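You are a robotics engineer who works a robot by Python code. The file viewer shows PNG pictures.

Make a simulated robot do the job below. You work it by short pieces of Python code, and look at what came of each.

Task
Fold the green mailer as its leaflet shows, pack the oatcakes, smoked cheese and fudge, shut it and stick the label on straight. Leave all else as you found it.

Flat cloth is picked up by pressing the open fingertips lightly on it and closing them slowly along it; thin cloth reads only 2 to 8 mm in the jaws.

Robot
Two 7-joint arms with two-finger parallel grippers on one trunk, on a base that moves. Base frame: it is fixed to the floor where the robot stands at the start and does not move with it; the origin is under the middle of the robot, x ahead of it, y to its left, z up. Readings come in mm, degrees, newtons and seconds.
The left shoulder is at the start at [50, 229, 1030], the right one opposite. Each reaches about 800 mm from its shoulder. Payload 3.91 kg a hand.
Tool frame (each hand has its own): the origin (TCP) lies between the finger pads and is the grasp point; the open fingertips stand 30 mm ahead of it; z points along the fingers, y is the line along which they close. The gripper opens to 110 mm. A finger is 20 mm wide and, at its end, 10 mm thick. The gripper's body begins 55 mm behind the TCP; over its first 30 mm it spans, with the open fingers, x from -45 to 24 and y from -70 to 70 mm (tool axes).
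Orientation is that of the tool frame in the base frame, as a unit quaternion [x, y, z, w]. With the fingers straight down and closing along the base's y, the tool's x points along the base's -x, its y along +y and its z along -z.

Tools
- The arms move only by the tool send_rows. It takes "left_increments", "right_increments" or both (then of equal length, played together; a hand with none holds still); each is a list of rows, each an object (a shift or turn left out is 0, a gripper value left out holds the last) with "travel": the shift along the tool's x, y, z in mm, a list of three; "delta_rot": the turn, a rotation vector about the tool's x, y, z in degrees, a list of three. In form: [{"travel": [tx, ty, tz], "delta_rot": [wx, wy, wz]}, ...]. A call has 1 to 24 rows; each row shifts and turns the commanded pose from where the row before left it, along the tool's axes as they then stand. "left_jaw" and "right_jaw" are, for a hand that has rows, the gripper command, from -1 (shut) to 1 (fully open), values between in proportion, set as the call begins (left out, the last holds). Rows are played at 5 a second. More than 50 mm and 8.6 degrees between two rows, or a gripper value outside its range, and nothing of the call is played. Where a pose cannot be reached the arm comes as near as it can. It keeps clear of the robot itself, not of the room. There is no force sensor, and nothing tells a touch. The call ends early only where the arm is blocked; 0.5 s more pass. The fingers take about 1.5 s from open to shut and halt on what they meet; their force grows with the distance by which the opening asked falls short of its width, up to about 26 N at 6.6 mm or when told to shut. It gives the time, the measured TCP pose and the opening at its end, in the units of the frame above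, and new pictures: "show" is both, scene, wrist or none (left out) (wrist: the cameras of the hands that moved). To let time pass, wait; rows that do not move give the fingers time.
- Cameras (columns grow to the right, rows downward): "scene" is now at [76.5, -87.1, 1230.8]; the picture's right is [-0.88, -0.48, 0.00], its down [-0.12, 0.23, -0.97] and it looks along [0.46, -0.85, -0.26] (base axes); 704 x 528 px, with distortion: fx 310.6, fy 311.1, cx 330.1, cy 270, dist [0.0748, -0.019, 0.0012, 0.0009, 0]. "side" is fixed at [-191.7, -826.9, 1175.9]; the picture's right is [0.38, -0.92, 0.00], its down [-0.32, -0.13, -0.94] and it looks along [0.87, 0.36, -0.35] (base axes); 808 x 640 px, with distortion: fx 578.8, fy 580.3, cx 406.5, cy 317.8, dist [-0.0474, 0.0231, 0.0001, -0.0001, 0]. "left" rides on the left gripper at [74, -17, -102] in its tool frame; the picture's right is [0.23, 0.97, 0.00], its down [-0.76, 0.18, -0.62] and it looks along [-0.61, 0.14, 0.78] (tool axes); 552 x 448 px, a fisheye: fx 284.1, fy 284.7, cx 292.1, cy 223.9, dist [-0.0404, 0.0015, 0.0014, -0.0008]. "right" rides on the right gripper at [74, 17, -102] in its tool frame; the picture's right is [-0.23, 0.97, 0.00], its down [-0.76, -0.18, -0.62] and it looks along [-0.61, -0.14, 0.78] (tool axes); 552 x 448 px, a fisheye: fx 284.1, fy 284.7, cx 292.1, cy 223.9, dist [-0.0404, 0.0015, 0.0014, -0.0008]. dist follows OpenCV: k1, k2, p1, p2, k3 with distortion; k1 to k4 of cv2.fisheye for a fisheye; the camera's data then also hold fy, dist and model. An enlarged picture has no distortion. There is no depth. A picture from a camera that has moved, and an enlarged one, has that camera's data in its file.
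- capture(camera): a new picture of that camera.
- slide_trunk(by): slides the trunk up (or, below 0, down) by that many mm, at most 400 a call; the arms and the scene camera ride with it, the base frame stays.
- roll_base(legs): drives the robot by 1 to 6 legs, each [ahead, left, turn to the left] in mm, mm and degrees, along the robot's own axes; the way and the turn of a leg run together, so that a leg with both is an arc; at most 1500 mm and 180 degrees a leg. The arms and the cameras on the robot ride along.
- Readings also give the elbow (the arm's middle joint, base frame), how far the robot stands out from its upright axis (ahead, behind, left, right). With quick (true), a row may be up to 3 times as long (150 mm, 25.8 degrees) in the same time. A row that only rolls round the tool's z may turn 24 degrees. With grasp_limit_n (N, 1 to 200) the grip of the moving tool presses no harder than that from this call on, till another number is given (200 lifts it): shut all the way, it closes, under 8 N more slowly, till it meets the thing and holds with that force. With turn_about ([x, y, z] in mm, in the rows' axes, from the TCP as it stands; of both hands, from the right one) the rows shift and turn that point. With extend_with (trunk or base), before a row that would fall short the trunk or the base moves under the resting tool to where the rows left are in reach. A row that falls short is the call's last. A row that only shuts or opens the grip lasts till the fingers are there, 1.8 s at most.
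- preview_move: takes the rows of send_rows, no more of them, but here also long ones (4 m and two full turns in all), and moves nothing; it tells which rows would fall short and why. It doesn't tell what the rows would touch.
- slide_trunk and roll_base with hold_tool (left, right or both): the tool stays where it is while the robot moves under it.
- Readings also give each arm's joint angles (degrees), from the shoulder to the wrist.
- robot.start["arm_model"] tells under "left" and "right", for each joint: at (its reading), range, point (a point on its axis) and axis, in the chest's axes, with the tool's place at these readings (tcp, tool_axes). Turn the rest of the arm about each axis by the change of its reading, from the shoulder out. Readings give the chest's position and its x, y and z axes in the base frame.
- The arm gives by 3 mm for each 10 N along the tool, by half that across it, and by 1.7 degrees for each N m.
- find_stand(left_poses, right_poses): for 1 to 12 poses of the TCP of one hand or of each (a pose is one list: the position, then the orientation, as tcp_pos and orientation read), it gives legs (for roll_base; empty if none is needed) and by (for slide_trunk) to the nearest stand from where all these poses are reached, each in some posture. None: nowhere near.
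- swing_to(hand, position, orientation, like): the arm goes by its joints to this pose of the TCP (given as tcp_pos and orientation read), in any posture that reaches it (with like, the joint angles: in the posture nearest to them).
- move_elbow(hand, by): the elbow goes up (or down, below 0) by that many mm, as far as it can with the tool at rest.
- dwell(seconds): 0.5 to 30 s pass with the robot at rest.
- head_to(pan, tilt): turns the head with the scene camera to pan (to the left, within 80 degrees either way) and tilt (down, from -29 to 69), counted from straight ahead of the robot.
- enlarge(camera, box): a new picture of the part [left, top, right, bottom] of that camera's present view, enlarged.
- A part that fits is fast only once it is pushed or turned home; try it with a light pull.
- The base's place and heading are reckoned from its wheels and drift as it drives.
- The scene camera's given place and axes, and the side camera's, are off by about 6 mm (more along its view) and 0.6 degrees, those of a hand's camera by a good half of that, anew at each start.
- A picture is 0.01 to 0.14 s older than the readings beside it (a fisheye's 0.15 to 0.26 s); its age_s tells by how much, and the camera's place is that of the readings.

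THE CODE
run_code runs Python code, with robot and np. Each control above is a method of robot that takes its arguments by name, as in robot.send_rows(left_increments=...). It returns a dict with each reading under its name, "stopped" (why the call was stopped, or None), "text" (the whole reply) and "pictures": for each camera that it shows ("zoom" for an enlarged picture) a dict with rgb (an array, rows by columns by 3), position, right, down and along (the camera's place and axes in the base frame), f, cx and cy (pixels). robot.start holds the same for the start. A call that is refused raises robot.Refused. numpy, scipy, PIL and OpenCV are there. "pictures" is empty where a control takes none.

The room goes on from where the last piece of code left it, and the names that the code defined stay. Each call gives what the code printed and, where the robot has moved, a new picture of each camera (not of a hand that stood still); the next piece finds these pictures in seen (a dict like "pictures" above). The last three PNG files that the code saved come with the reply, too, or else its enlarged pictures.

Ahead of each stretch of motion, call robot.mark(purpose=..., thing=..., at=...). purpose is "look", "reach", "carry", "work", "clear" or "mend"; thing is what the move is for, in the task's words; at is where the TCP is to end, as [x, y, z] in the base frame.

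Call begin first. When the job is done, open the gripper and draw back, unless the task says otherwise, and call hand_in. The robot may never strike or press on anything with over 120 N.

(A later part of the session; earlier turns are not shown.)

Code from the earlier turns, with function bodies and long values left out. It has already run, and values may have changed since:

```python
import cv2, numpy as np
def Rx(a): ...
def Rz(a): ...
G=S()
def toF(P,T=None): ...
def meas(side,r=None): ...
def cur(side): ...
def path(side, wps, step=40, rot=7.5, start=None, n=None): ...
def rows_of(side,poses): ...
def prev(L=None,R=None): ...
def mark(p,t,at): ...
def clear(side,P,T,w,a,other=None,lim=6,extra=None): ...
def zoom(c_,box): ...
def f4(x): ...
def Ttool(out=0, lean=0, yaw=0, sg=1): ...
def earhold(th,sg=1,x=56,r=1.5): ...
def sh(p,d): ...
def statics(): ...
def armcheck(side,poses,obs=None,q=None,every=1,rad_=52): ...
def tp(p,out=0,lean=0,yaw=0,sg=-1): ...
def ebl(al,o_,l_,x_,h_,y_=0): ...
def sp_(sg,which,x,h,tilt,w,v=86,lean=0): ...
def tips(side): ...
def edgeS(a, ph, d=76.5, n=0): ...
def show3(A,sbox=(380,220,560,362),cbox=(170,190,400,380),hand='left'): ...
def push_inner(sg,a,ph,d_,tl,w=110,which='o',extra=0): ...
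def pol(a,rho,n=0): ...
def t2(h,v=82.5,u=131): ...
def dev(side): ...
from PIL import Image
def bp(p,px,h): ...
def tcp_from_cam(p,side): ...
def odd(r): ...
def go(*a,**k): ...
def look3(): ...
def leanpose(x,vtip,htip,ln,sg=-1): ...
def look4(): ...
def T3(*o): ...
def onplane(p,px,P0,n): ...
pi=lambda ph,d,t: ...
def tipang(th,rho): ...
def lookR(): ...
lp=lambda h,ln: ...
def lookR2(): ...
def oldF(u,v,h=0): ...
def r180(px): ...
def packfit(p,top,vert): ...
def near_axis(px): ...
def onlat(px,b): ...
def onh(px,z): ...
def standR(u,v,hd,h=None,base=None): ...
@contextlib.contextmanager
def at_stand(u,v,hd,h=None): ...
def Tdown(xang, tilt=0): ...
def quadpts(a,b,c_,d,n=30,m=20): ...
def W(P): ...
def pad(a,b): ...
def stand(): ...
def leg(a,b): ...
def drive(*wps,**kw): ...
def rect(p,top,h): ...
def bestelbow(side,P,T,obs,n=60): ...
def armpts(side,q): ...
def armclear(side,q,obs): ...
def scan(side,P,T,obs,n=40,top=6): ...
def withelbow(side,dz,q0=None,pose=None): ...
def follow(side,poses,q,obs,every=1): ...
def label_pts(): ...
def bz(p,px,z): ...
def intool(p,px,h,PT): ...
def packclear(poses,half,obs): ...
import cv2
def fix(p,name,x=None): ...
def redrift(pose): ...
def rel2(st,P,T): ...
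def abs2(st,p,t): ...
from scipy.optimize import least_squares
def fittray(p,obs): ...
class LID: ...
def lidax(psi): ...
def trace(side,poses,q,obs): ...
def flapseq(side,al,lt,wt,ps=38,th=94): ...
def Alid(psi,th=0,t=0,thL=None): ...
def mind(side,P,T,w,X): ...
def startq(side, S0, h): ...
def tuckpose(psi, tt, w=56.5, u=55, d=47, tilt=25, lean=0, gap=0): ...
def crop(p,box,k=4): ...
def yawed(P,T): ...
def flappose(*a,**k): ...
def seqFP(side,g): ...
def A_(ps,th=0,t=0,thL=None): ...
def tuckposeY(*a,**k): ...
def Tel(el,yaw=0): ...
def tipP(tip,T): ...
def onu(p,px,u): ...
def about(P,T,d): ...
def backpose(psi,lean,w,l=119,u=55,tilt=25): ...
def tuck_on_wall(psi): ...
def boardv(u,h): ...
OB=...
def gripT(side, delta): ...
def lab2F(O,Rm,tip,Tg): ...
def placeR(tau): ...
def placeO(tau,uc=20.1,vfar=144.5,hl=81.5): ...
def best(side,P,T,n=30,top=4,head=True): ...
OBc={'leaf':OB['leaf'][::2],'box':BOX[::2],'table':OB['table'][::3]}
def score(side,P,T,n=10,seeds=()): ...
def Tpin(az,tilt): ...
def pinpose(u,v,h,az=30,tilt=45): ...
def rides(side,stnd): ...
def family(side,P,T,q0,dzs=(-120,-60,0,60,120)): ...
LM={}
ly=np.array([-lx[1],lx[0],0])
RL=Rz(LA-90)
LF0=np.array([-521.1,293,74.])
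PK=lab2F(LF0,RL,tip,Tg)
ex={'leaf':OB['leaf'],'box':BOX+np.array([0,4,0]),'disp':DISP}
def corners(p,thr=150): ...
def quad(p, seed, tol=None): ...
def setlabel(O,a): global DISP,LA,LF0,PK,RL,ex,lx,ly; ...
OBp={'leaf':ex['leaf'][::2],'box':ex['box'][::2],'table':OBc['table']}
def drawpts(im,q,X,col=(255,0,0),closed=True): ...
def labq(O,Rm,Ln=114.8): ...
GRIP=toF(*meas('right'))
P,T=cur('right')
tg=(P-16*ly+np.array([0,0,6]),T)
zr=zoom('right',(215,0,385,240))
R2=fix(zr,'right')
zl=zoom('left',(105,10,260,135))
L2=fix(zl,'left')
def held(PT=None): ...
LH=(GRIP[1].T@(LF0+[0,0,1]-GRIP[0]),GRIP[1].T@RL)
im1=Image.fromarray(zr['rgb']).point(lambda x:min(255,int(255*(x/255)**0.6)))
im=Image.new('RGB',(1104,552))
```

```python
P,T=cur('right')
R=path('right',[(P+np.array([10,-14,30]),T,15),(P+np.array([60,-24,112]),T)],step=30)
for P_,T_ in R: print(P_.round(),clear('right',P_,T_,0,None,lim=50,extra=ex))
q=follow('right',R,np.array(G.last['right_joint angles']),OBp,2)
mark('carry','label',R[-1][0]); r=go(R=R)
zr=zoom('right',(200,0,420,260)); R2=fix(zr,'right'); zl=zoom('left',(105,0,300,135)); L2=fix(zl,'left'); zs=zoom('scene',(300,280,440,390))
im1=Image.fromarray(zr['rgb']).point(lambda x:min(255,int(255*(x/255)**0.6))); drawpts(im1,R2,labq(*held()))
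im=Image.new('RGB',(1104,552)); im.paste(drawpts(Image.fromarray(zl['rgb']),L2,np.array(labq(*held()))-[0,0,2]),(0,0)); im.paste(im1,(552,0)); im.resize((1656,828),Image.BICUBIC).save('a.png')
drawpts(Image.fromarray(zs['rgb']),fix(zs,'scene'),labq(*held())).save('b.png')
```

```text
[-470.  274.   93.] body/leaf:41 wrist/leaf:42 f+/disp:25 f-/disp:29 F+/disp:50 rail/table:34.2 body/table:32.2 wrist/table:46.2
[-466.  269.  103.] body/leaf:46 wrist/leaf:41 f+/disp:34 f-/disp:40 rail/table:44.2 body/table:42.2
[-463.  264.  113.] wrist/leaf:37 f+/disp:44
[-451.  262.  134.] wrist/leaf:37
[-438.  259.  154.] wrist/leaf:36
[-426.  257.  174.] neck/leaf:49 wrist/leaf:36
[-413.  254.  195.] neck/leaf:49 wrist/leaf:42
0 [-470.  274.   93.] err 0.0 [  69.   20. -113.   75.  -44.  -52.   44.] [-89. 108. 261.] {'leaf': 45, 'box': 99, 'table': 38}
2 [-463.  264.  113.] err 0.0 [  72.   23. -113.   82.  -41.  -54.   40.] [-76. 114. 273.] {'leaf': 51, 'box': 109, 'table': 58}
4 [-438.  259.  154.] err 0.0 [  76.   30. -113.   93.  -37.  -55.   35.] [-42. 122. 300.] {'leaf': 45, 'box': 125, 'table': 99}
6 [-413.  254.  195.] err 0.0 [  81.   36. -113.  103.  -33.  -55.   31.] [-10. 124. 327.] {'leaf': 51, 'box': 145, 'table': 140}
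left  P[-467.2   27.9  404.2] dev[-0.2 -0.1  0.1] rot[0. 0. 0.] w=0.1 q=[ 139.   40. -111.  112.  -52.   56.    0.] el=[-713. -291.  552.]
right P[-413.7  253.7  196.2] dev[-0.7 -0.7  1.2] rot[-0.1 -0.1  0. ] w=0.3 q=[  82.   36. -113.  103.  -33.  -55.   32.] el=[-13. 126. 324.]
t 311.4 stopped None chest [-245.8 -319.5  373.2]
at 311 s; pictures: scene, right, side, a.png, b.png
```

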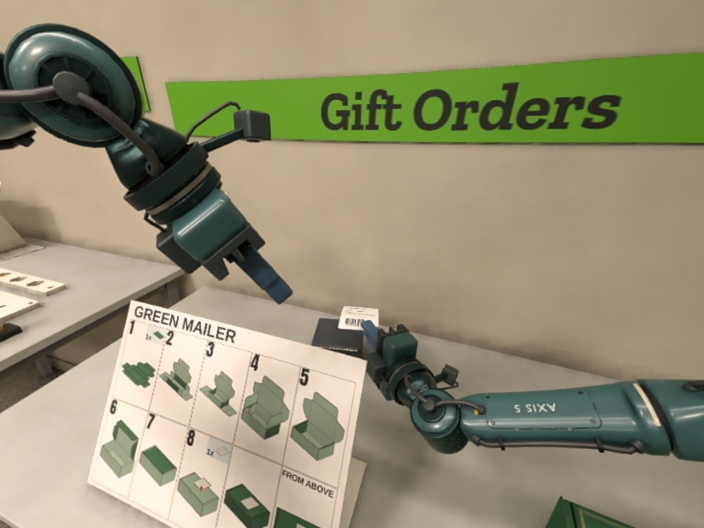

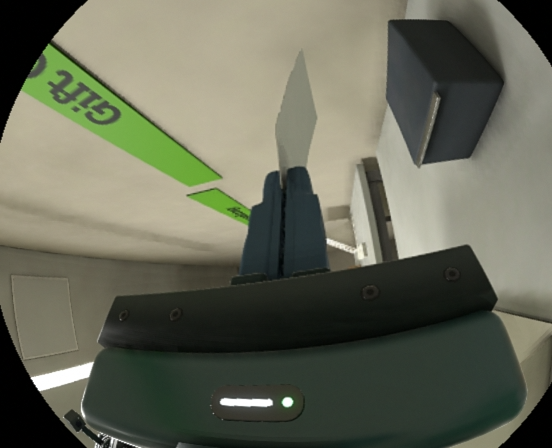

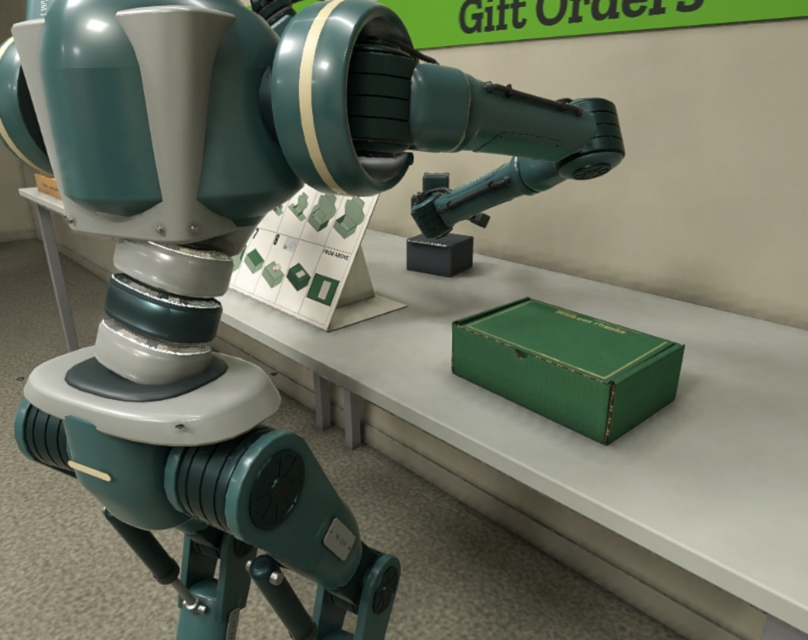

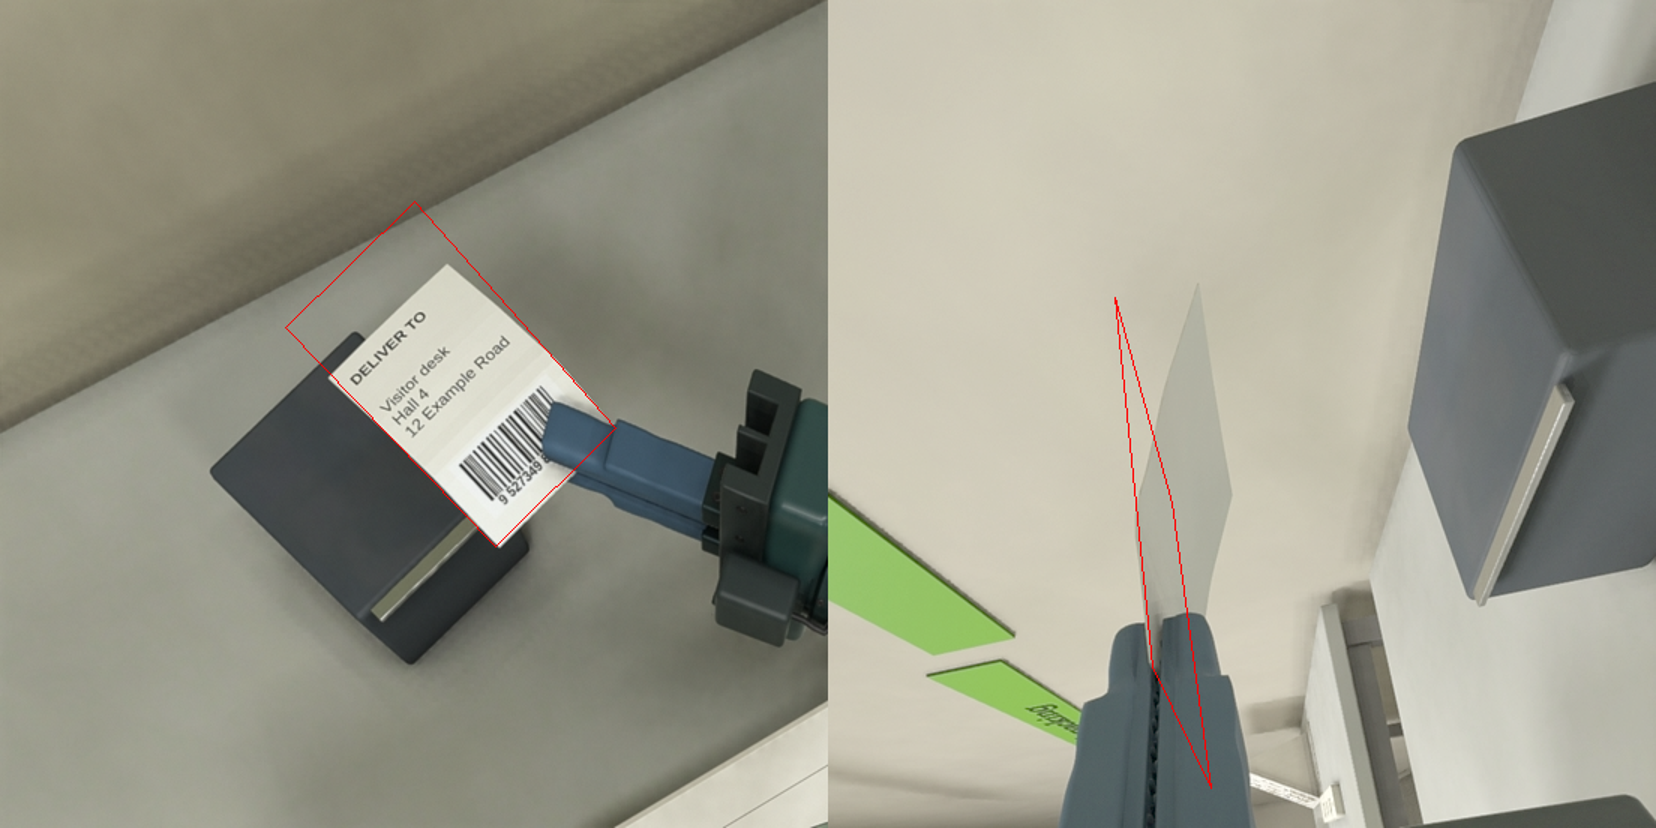

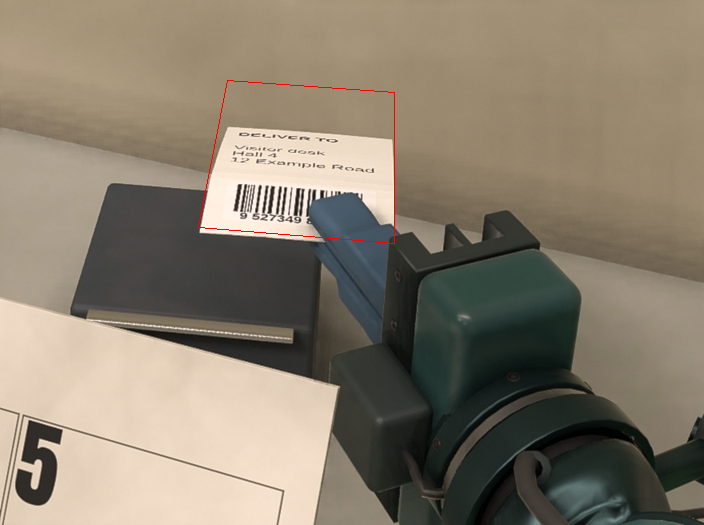

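```python
S2_=fix(zs,'scene')
ob={'FL':[(L2,500/1.5,547/1.5),(S2_,199.5,233)],'BL':[(L2,329/1.5,378/1.5),(S2_,227,127),(R2,(1232-828)/1.5,494/1.5)],'BR':[(L2,447/1.5,264/1.5),(S2_,393,139),(R2,(1198-828)/1.5,282/1.5)]}
O,Rm=held()
for k,o in ob.items():
    X,e=T3(*o); print(k,X,e,((X-O)@Rm).round(1))
    if len(o)==3: X,e=T3(o[1],o[2]); print('   s+r',((X-O)@Rm).round(1),e); X,e=T3(o[0],o[2]); print('   l+r',((X-O)@Rm).round(1),e)
print('FR',((bp(L2,(613/1.5,427/1.5),O[2]-2)-O)@Rm).round(1),'FL',((bp(L2,(500/1.5,547/1.5),O[2]-2)-O)@Rm).round(1))
SQ_=(-70,-445,5,374)
for k in np.linspace(0,1,6):
    s4=tuple(np.array(stand())*(1-k)+np.array(SQ_[:3])*k)+(374,); l0=rides('left',s4); r0=rides('right',s4)
    with at_stand(*s4): print(np.round(s4),r0[0].round(),l0[0].round(),armclear('right',np.array(G.last['right_joint angles']),OBp)[0],clear('left',*l0,0,None,lim=90,extra=ex),'|',clear('right',*r0,0,None,lim=70,extra=ex))
```

```text
FL [-478.   241.8  195.1] [0.1, 0.1] [-37.2  -2.7  -0.9]
BL [-508.7  349.2  172.5] [1.2, 1.0, 0.9] [-36.4 109.1 -22.7]
   s+r [-37.2 110.8 -22.8] [0.2, 0.2]
   l+r [-35.9 108.8 -23.1] [0.9, 0.9]
BR [-436.   369.8  172.9] [1.2, 0.9, 0.5] [ 39.1 108.4 -22.4]
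   s+r [ 39.1 109.7 -22.2] [0.2, 0.2]
   l+r [ 39.2 108.1 -22.8] [0.7, 0.7]
FR [37.6  0.6 -2. ] FL [-36.9  -2.1  -2. ]
[-249. -317.   24.  374.] [-415.  254.  196.] [-469.   28.  405.] {'leaf': 50, 'box': 146, 'table': 140}  | body/leaf:54 conn/leaf:53 neck/leaf:47 wrist/leaf:40
[-213. -342.   20.  374.] [-340.  238.  196.] [-409.   16.  405.] {'leaf': 105, 'box': 114, 'table': 141}  | 
[-177. -368.   17.  374.] [-265.  220.  196.] [-349.    3.  405.] {'leaf': 168, 'box': 86, 'table': 140}  | wrist/box:65
[-142. -394.   13.  374.] [-189.  199.  196.] [-288.  -12.  405.] {'leaf': 233, 'box': 82, 'table': 142}  | rail/box:54 body/box:51 wrist/box:65
[-106. -419.    9.  374.] [-114.  175.  196.] [-226.  -29.  405.] {'leaf': 300, 'box': 82, 'table': 140}  | rail/box:53 body/box:51 wrist/box:65
[ -70. -445.    5.  374.] [-38. 148. 196.] [-164.  -47.  405.] {'leaf': 368, 'box': 85, 'table': 142}  | rail/box:53 body/box:51 wrist/box:65
at 311 s; pictures: none, as the robot has not moved
```

```python
mark('carry','label',(46,21,105))
r=drive((-60,-445,6)); print(r['stopped'])
r=robot.head_to(pan=-8,tilt=42); G.last=r
```

```text
legs [[-173.9, -149.3, -18.3]]
left  P[-164.4  -50.   404.5] dev[0. 0. 0.] rot[0. 0. 0.] w=0.1 q=[ 139.   40. -111.  112.  -52.   56.    0.] el=[-497. -279.  556.]
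right P[-46.  151.2 194.4] dev[0. 0. 0.] rot[0. 0. 0.] w=0.3 q=[  82.   36. -113.  103.  -33.  -55.   32.] el=[298. -97. 328.]
t 313.6 stopped None chest [ -60.2 -448.7  373.5]
stand [ -62.2 -450.2    6.9]
None
at 315 s; pictures: scene, right, left, side
```

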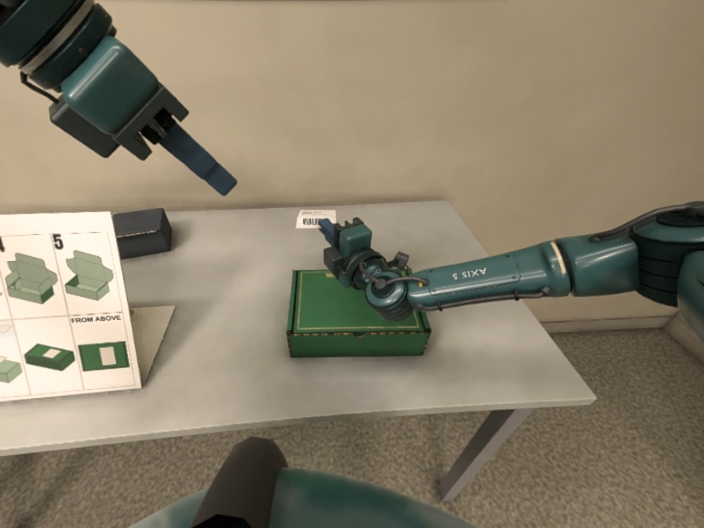

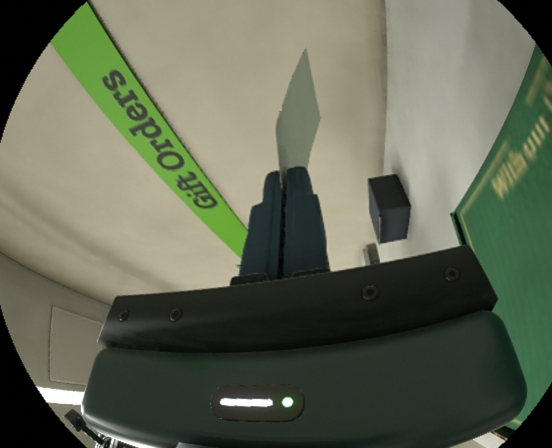

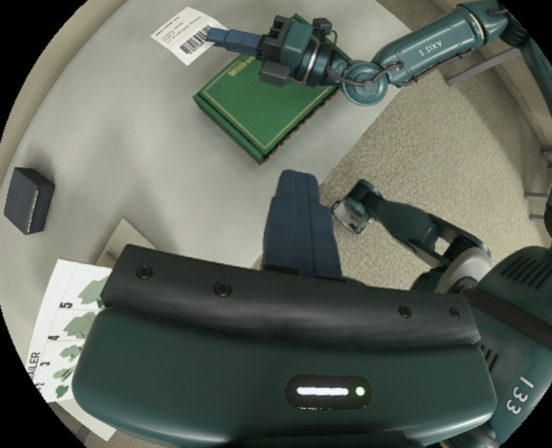

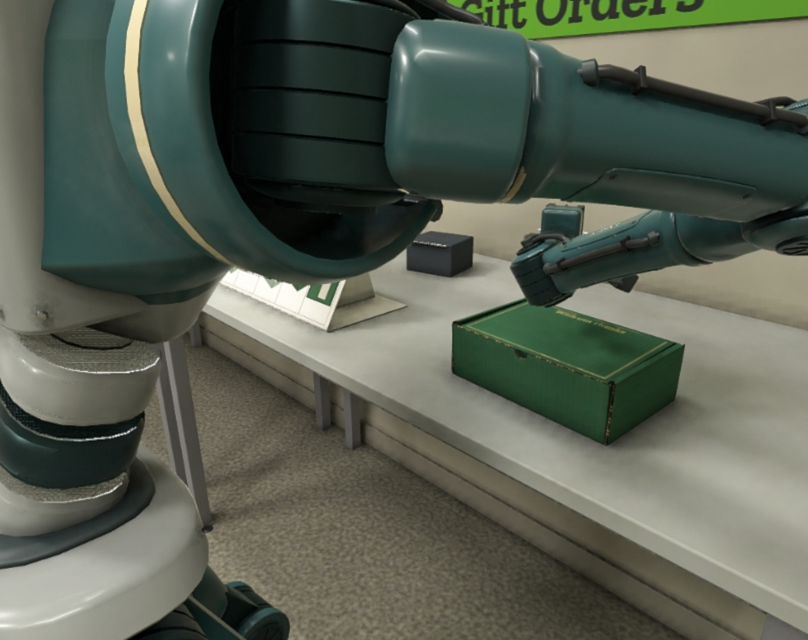

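```python
bs=zoom('scene',(270,245,450,375)); Image.fromarray(bs['rgb']).resize((1408,1050),Image.BICUBIC).save('a.png')
fa=zoom('scene',(45,315,160,400)); Image.fromarray(fa['rgb']).resize((1408,1050),Image.BICUBIC).save('b.png')
zl=zoom('left',(140,0,360,175)); Image.fromarray(zl['rgb']).resize((1104,1104),Image.BICUBIC).save('c.png')
```

```text
at 315 s; pictures: a.png, b.png, c.png
```

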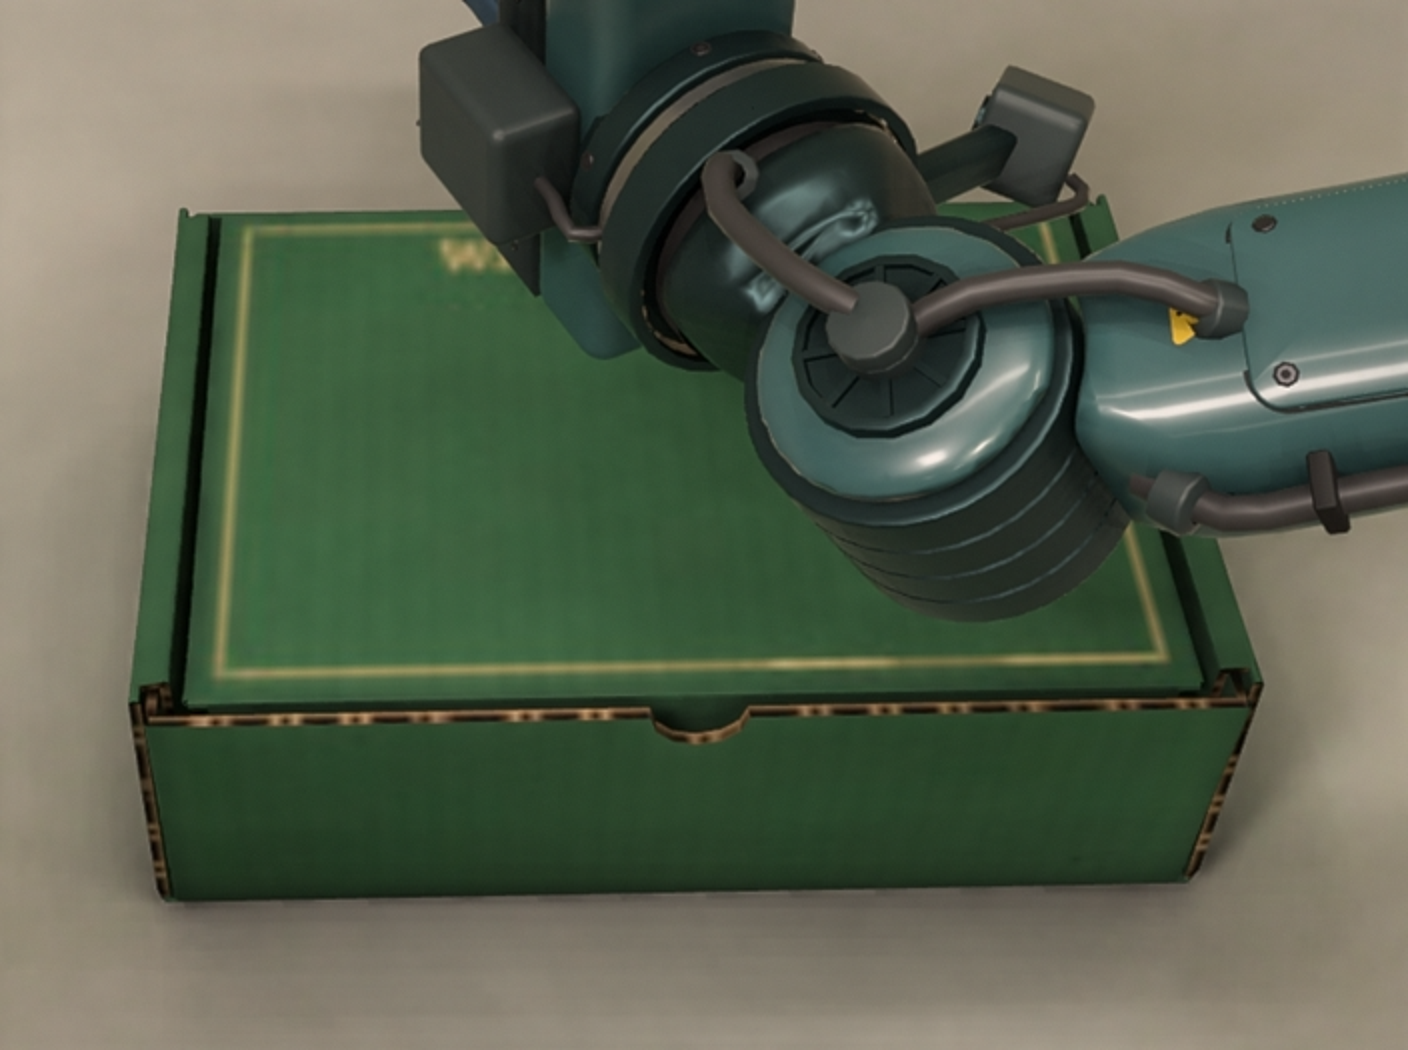

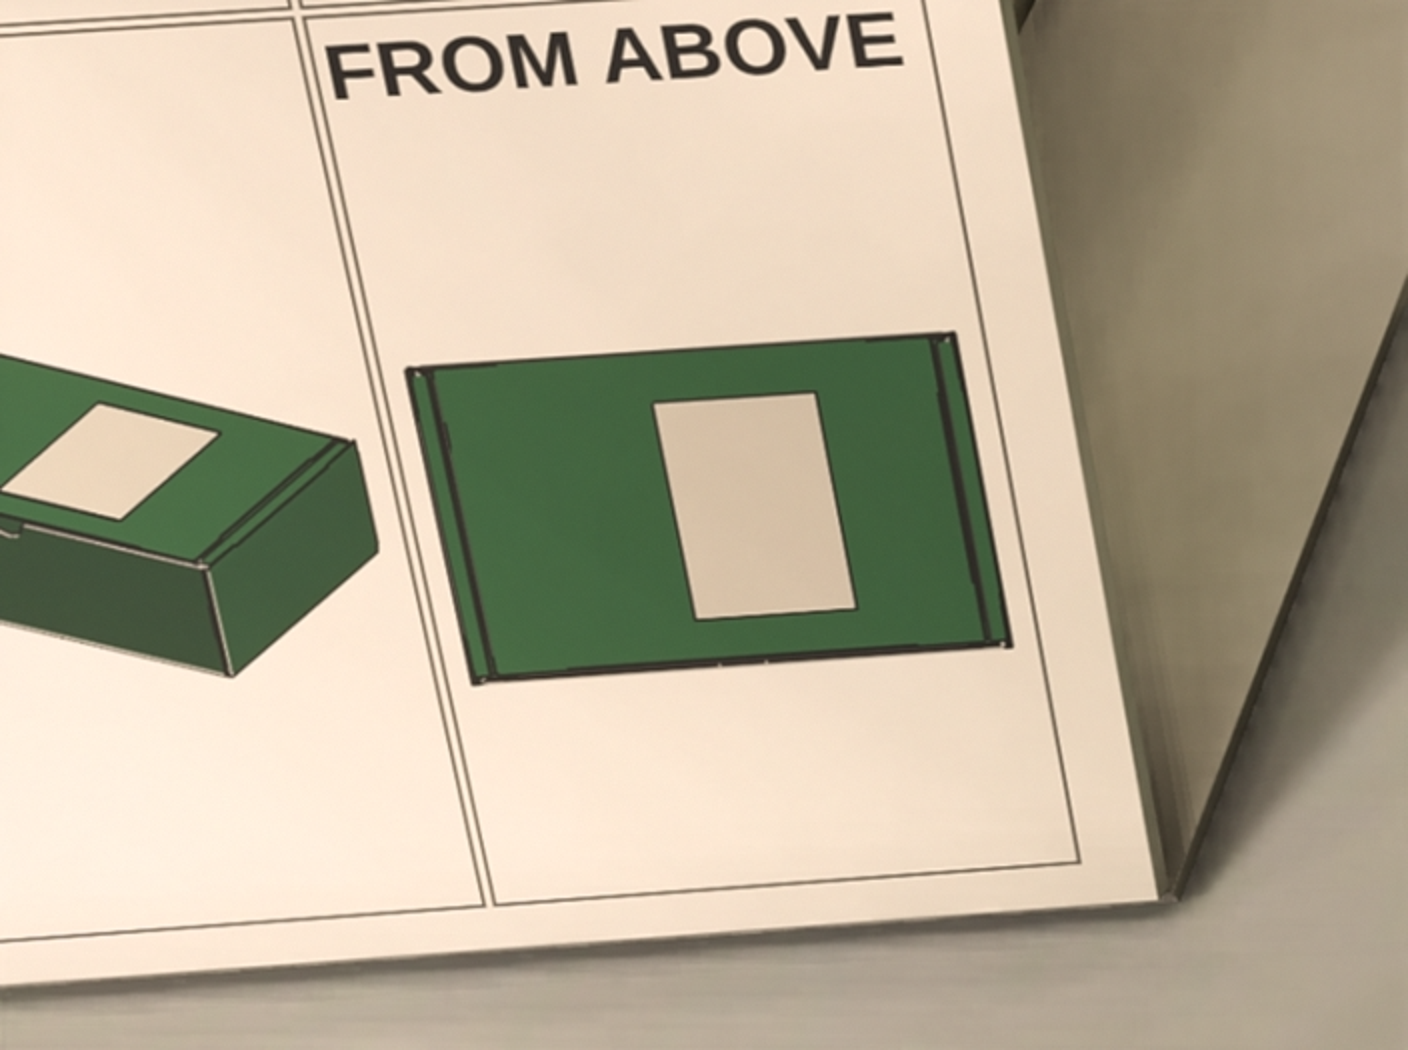

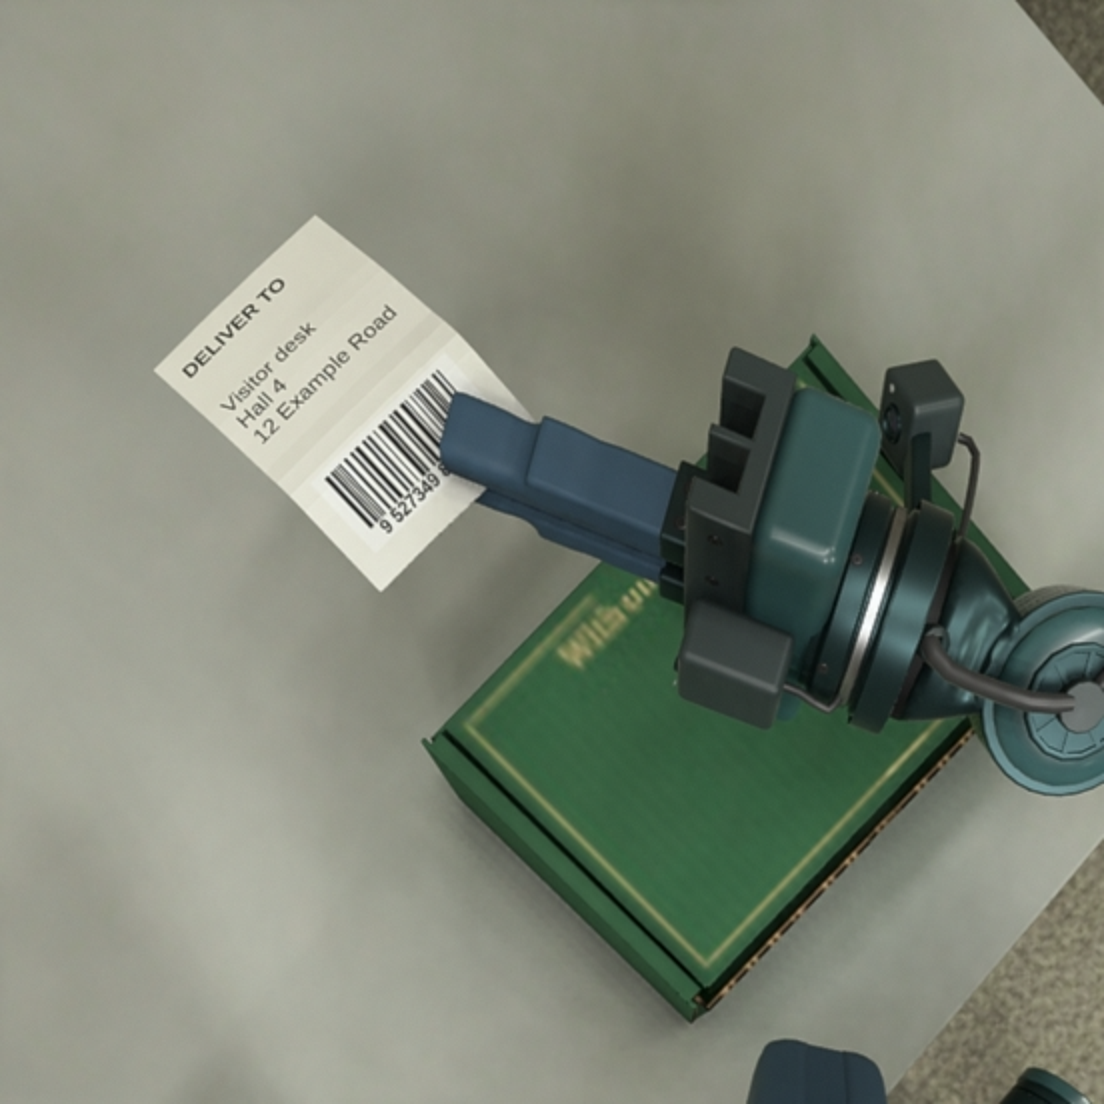

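```python
Hh=cv2.getPerspectiveTransform(np.float32([(406,370),(955,333),(1012,645),(473,684)]),np.float32([(-126.7,166.3),(126.7,166.3),(126.7,-1.6),(-126.7,-1.6)]))
lq=cv2.perspectiveTransform(np.float32([[(653,403),(816,392),(857,608),(695,620)]]),Hh)[0]; print(lq.round(1),lq.mean(0))
BS=fix(bs,'scene'); L_=fix(zl,'left')
def fitLM(q,o,ref=None):
    ref=ref or LM; M=np.array([ref[k] for k in o]); Q=np.array([bp(q,(o[k][0]/2,o[k][1]/2),ref[k][2]) for k in o])
    def f(x):
        a=np.radians(x[2]); Rm=np.array([[np.cos(a),-np.sin(a)],[np.sin(a),np.cos(a)]]); return (M[:,:2]@Rm.T+x[:2]-Q[:,:2]).ravel()
    s_=least_squares(f,[0,0,0]); print(np.round(s_.x,2),'res',np.round(s_.fun,1)); return s_.x
os_={'gFL':(220,674),'gFR':(1164,657),'gBL':(248,231),'stBL':(184,210),'stBR':(1103,198),'stFL':(131,703),'stFR':(1262,683),'fbL':(166,900),'fbR':(1190,880)}
ol_={'gFL':(708,965),'gBL':(467,727),'stBL':(423,740),'stBR':(813,336),'stFL':(693,1019)}
xs=fitLM(BS,os_); xl=fitLM(L_,ol_)
for k in ol_: print(k,T3((BS,os_[k][0]/2,os_[k][1]/2),(L_,ol_[k][0]/2,ol_[k][1]/2)),LM[k])
```

```text
[[-17.8 140.4]
 [ 57.8 140.4]
 [ 57.7  24.3]
 [-18.4  24.1]] [19.83 82.3 ]
[ 2.02 -2.19 -0.06] res [-0.2 -0.4  0.3 -0.2 -0.5  0.6 -0.4  1.   0.3  1.   0.2 -0.8 -0.3 -0.6
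  0.3 -0.1  0.2 -0.6]
[ 2.71 -5.96 -0.11] res [-1.8 -0.1 -0.9 -0.3 -0.7 -0.  -0.  -1.1  3.4  1.6]
gFL (array([-105.7,   10.2,   82.4]), [0.4, 0.4]) [-108.9   16.4   76.4]
gBL (array([-106.7,  155.9,   84.6]), [0.1, 0.1]) [-110.   163.    80.5]
stBL (array([-124.5,  165.1,   84.2]), [0.1, 0.1]) [-127.8  172.6   80.3]
stBR (array([126.1, 166.3,  83.4]), [0.2, 0.2]) [125.2 172.8  80.4]
stFL (array([-126.7,   -1.4,   86.3]), [2.2, 2.2]) [-127.5    5.5   80. ]
at 315 s; pictures: none, as the robot has not moved
```

```python
redrift((xs[0],xs[1],xs[2]))
TGT=np.array([-0.9+19.9,87.5]); YAW=0.15; SEG=114.8/3
def lidh(v): return 77.3+(v-16.3)*(80.9-77.3)/146.1
LH=(LH[0]+LH[1]@np.array([1,-2,0]),LH[1]@Rz(-0.4))
def shape(tau,drop=None,g=9.3):
    # three-part label; returns joint points (y,z) from the near edge; drop = far edge below near edge when it rests on the lid
    def pts(n):
        a=np.array([tau,0,0.])
        for _ in range(20):
            c_=np.cos(np.radians(a)); m2=(0.5-n)*c_[2]; m1=(1.5-n)*c_[1]+m2; a=np.array([tau,tau+g*m1,tau+g*(m1+m2)])
        return np.vstack([[0,0],np.cumsum(np.c_[np.cos(np.radians(a)),-np.sin(np.radians(a))]*SEG,0)])
    if drop is None or -pts(0)[-1,1]<=drop: return pts(0)
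    from scipy.optimize import brentq
    return pts(brentq(lambda n:-pts(n)[-1,1]-drop,0,4))
def handfor(O,tau,yaw=None):
    Rm=Rz(YAW if yaw is None else yaw)@Rx(-tau); T=Rm@LH[1].T; return O-T@LH[0],T
VF=TGT[1]+57.4
sh=shape(3); print(sh.round(1),shape(0).round(1))
HOV=handfor(np.array([TGT[0],VF-sh[-1,0],lidh(VF)+14-sh[-1,1]]),3)
s2=shape(12,17.5); FIN=handfor(np.array([TGT[0],VF-s2[-1,0],lidh(VF)+17.5]),12); print(s2.round(1))
BOX2=np.array([[u,v,h] for u in np.linspace(-128,126,52) for v,h in [(3,81.5),(3,60),(3,40),(3,20)]+[(v,lidh(v)) for v in np.linspace(8,170,34)]]+[[sg*u-1,v,83] for sg in(-1,1) for u in (118,122,126) for v in np.linspace(6,172,34)])-np.array([0,0,1.5])
ex={'box':BOX2,'leaf':OB['leaf']}
PIN=pinpose(TGT[0],VF-SEG/2,lidh(125)); PPIN=pinpose(TGT[0]-38,VF-SEG/2-5,170)
print(HOV[0],clear('right',*HOV,0,None,lim=30,extra=ex)); print(FIN[0],clear('right',*FIN,0,None,lim=30,extra=ex,other=('left',*PIN,0)))
R=path('right',[(HOV[0]+np.array([-10,8,35]),HOV[1]),HOV],step=22); L=path('left',[PPIN],step=40)
L,R=pad(L,R)
for (P,T),(P2,T2) in zip(R,L): print(P.round(),P2.round(),clear('right',P,T,0,None,lim=45,extra=ex,other=('left',P2,T2,0)))
OBq={'leaf':OB['leaf'][::2],'box':BOX2[::4],'table':OBc['table']}
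q=follow('right',R+[FIN],np.array(G.last['right_joint angles']),OBq,3); q=follow('left',L+[PIN],np.array(G.last['left_joint angles']),OBq,3)
prev(L=L+[PIN],R=R+[FIN])
```

```text
[[  0.    0. ]
 [ 38.2  -2. ]
 [ 74.1 -15.3]
 [108.9 -31.2]] [[  0.    0. ]
 [ 38.3  -0. ]
 [ 74.7 -11.6]
 [110.2 -25.9]]
[[  0.    0. ]
 [ 37.4  -8. ]
 [ 75.1 -14.6]
 [113.3 -17.5]]
[ 45.93  28.82 126.13] rail/box:12
[45.93 24.62 99.58] f+/box:5 f-/box:15 F+/box:7 F-/box:21 rail/box:18
[-36. 137. 190.] [-150.  -28.  379.] 
[-24. 120. 185.] [-133.   -8.  353.] 
[-12. 103. 180.] [-116.   13.  327.] rail/box:44 body/box:41
[ -0.  87. 175.] [-99.  33. 301.] rail/box:38 body/box:36
[ 12.  70. 171.] [-82.  53. 276.] rail/box:33 body/box:31
[ 24.  53. 166.] [-65.  73. 250.] rail/box:28 body/box:29
[ 36.  37. 161.] [-48.  93. 224.] rail/box:24 body/box:35
[ 41.  33. 144.] [-31. 114. 198.] rail/box:11 body/box:31 conn/box:42 cam/box:40
[ 46.  29. 126.] [-31. 114. 198.] f+/box:36 F+/box:32 rail/box:12 body/box:34 conn/box:37 cam/box:36
0 [-36. 137. 190.] err 0.0 [  81.   39. -114.  106.  -35.  -56.   32.] [ 310. -102.  327.] {'leaf': 386, 'box': 61, 'table': 137}
3 [ -0.  87. 175.] err 0.0 [  79.   48. -117.  117.  -40.  -59.   32.] [ 349. -128.  323.] {'leaf': 431, 'box': 76, 'table': 127}
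6 [ 36.  37. 161.] err 0.0 [  77.   56. -121.  125.  -48.  -61.   32.] [ 385. -162.  321.] {'leaf': 476, 'box': 105, 'table': 115}
9 [ 46.  25. 100.] err 0.0 [  73.   55. -124.  121.  -47.  -58.   38.] [ 382. -164.  306.] {'leaf': 482, 'box': 97, 'table': 82}
0 [-150.  -28.  379.] err 0.0 [ 135.   37. -113.  111.  -55.   50.    1.] [-487. -257.  552.] {'leaf': 304, 'box': 422, 'table': 428}
3 [-99.  33. 301.] err 0.0 [ 123.   26. -117.  103.  -63.   35.    1.] [-442. -194.  521.] {'leaf': 237, 'box': 321, 'table': 394}
6 [-48.  93. 224.] err 0.0 [ 108.   15. -117.   87.  -66.   26.   -5.] [-390. -141.  459.] {'leaf': 184, 'box': 227, 'table': 307}
9 [  7. 119. 108.] err 0.0 [  91.    2. -118.   68.  -71.   20.  -10.] [-326. -115.  368.] {'leaf': 150, 'box': 106, 'table': 189}
every row is in reach
at 315 s; pictures: scene, side
```

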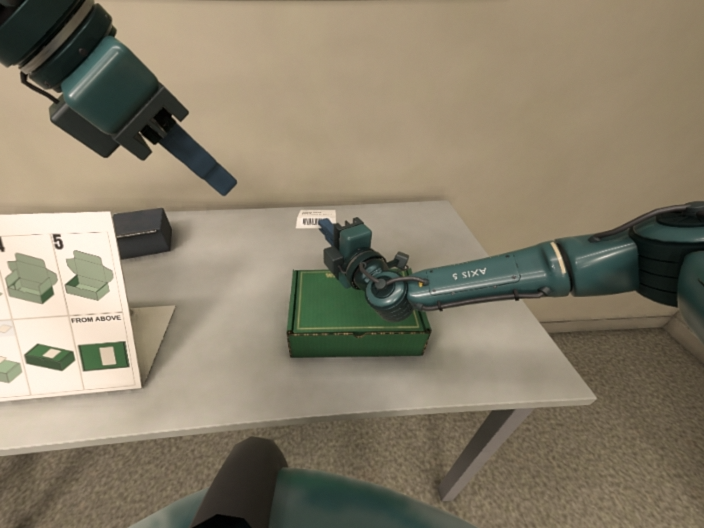

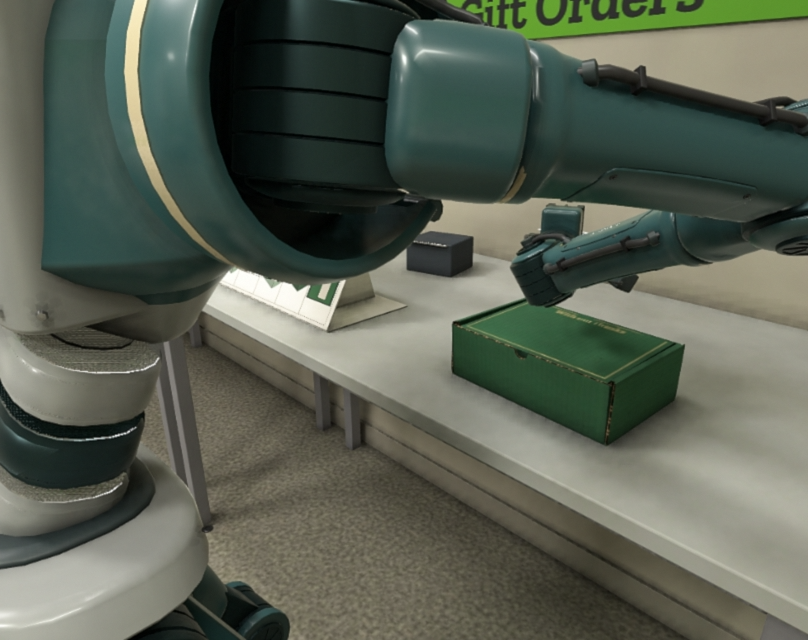

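```python
sh=shape(5); HOV=handfor(np.array([TGT[0],VF-sh[-1,0],lidh(VF)+15-sh[-1,1]]),5)
PT=(30,28); PPIN=pinpose(TGT[0]-45,VF-SEG/2-5,165,*PT)
R=path('right',[(HOV[0]+np.array([-3,0,32]),HOV[1]),HOV],step=22); L=path('left',[PPIN],step=36)
L,R=pad(L,R)
print([clear('right',P,T,0,None,lim=20,extra=ex) for P,T in R])
t=robot.preview_move(left_increments=rows_of('left',L),right_increments=rows_of('right',R))['text']; print(t)
if 'every row' in t:
    mark('carry','label',HOV[0]); r=go(L=L,R=R)
    def lab3(O,Rm,sh):
        pts=[O+Rm@np.array([0,y,z]) for y,z in sh]; e=Rm[:,0]*38.15
        return [p_-e for p_ in pts]+[p_+e for p_ in pts[::-1]]
    def tgtq(): return [np.array([TGT[0]+a,TGT[1]+b,lidh(TGT[1]+b)]) for a,b in ((-38.15,-57.4),(38.15,-57.4),(38.15,57.4),(-38.15,57.4))]
    O,Rm=held(); Rm0=Rz(np.degrees(np.arctan2(Rm[1,0],Rm[0,0])))
    zs=zoom('scene',(280,240,450,365)); S_=fix(zs,'scene'); im=Image.fromarray(zs['rgb']).resize((1408,1050),Image.BICUBIC); drawpts(im,S_,lab3(O,Rm0,sh)); drawpts(im,S_,tgtq(),(0,255,255)); im.save('a.png')
    zl=zoom('left',(130,0,480,270)); L_=fix(zl,'left'); im=Image.fromarray(zl['rgb']).resize((1104,1104),Image.BICUBIC); drawpts(im,L_,lab3(O,Rm0,sh)); drawpts(im,L_,tgtq(),(0,255,255)); im.save('b.png')
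    zr=zoom('right',(230,0,450,260)); R_=fix(zr,'right'); im=Image.fromarray(zr['rgb']).resize((1104,1104),Image.BICUBIC); drawpts(im,R_,lab3(O,Rm0,sh)); drawpts(im,R_,tgtq(),(0,255,255)); drawpts(im,R_,[LM[k] for k in ('gFL','gFR','gBR','gBL')],(255,255,0)); im.save('c.png')
```

```text
['', '', '', '', '', '', '', '', 'rail/box:18', 'rail/box:13']
every row is in reach
left  P[-29.5 116.  197.2] dev[ 1.  -2.2  1. ] rot[ 0.2 -0.3 -0.1] w=0.1 q=[ 105.    2. -116.   67.  -60.   45.  -12.] el=[-324. -120.  445.]
right P[ 45.5  27.2 129.6] dev[-0.4 -2.6 -1.3] rot[ 0.3 -0.1 -0.3] w=0.3 q=[  73.   56. -122.  123.  -52.  -62.   35.] el=[ 386. -164.  307.]
t 317.1 stopped None chest [ -61.6 -446.8  373.7]
at 317 s; pictures: scene, right, left, side, a.png, b.png, c.png
```

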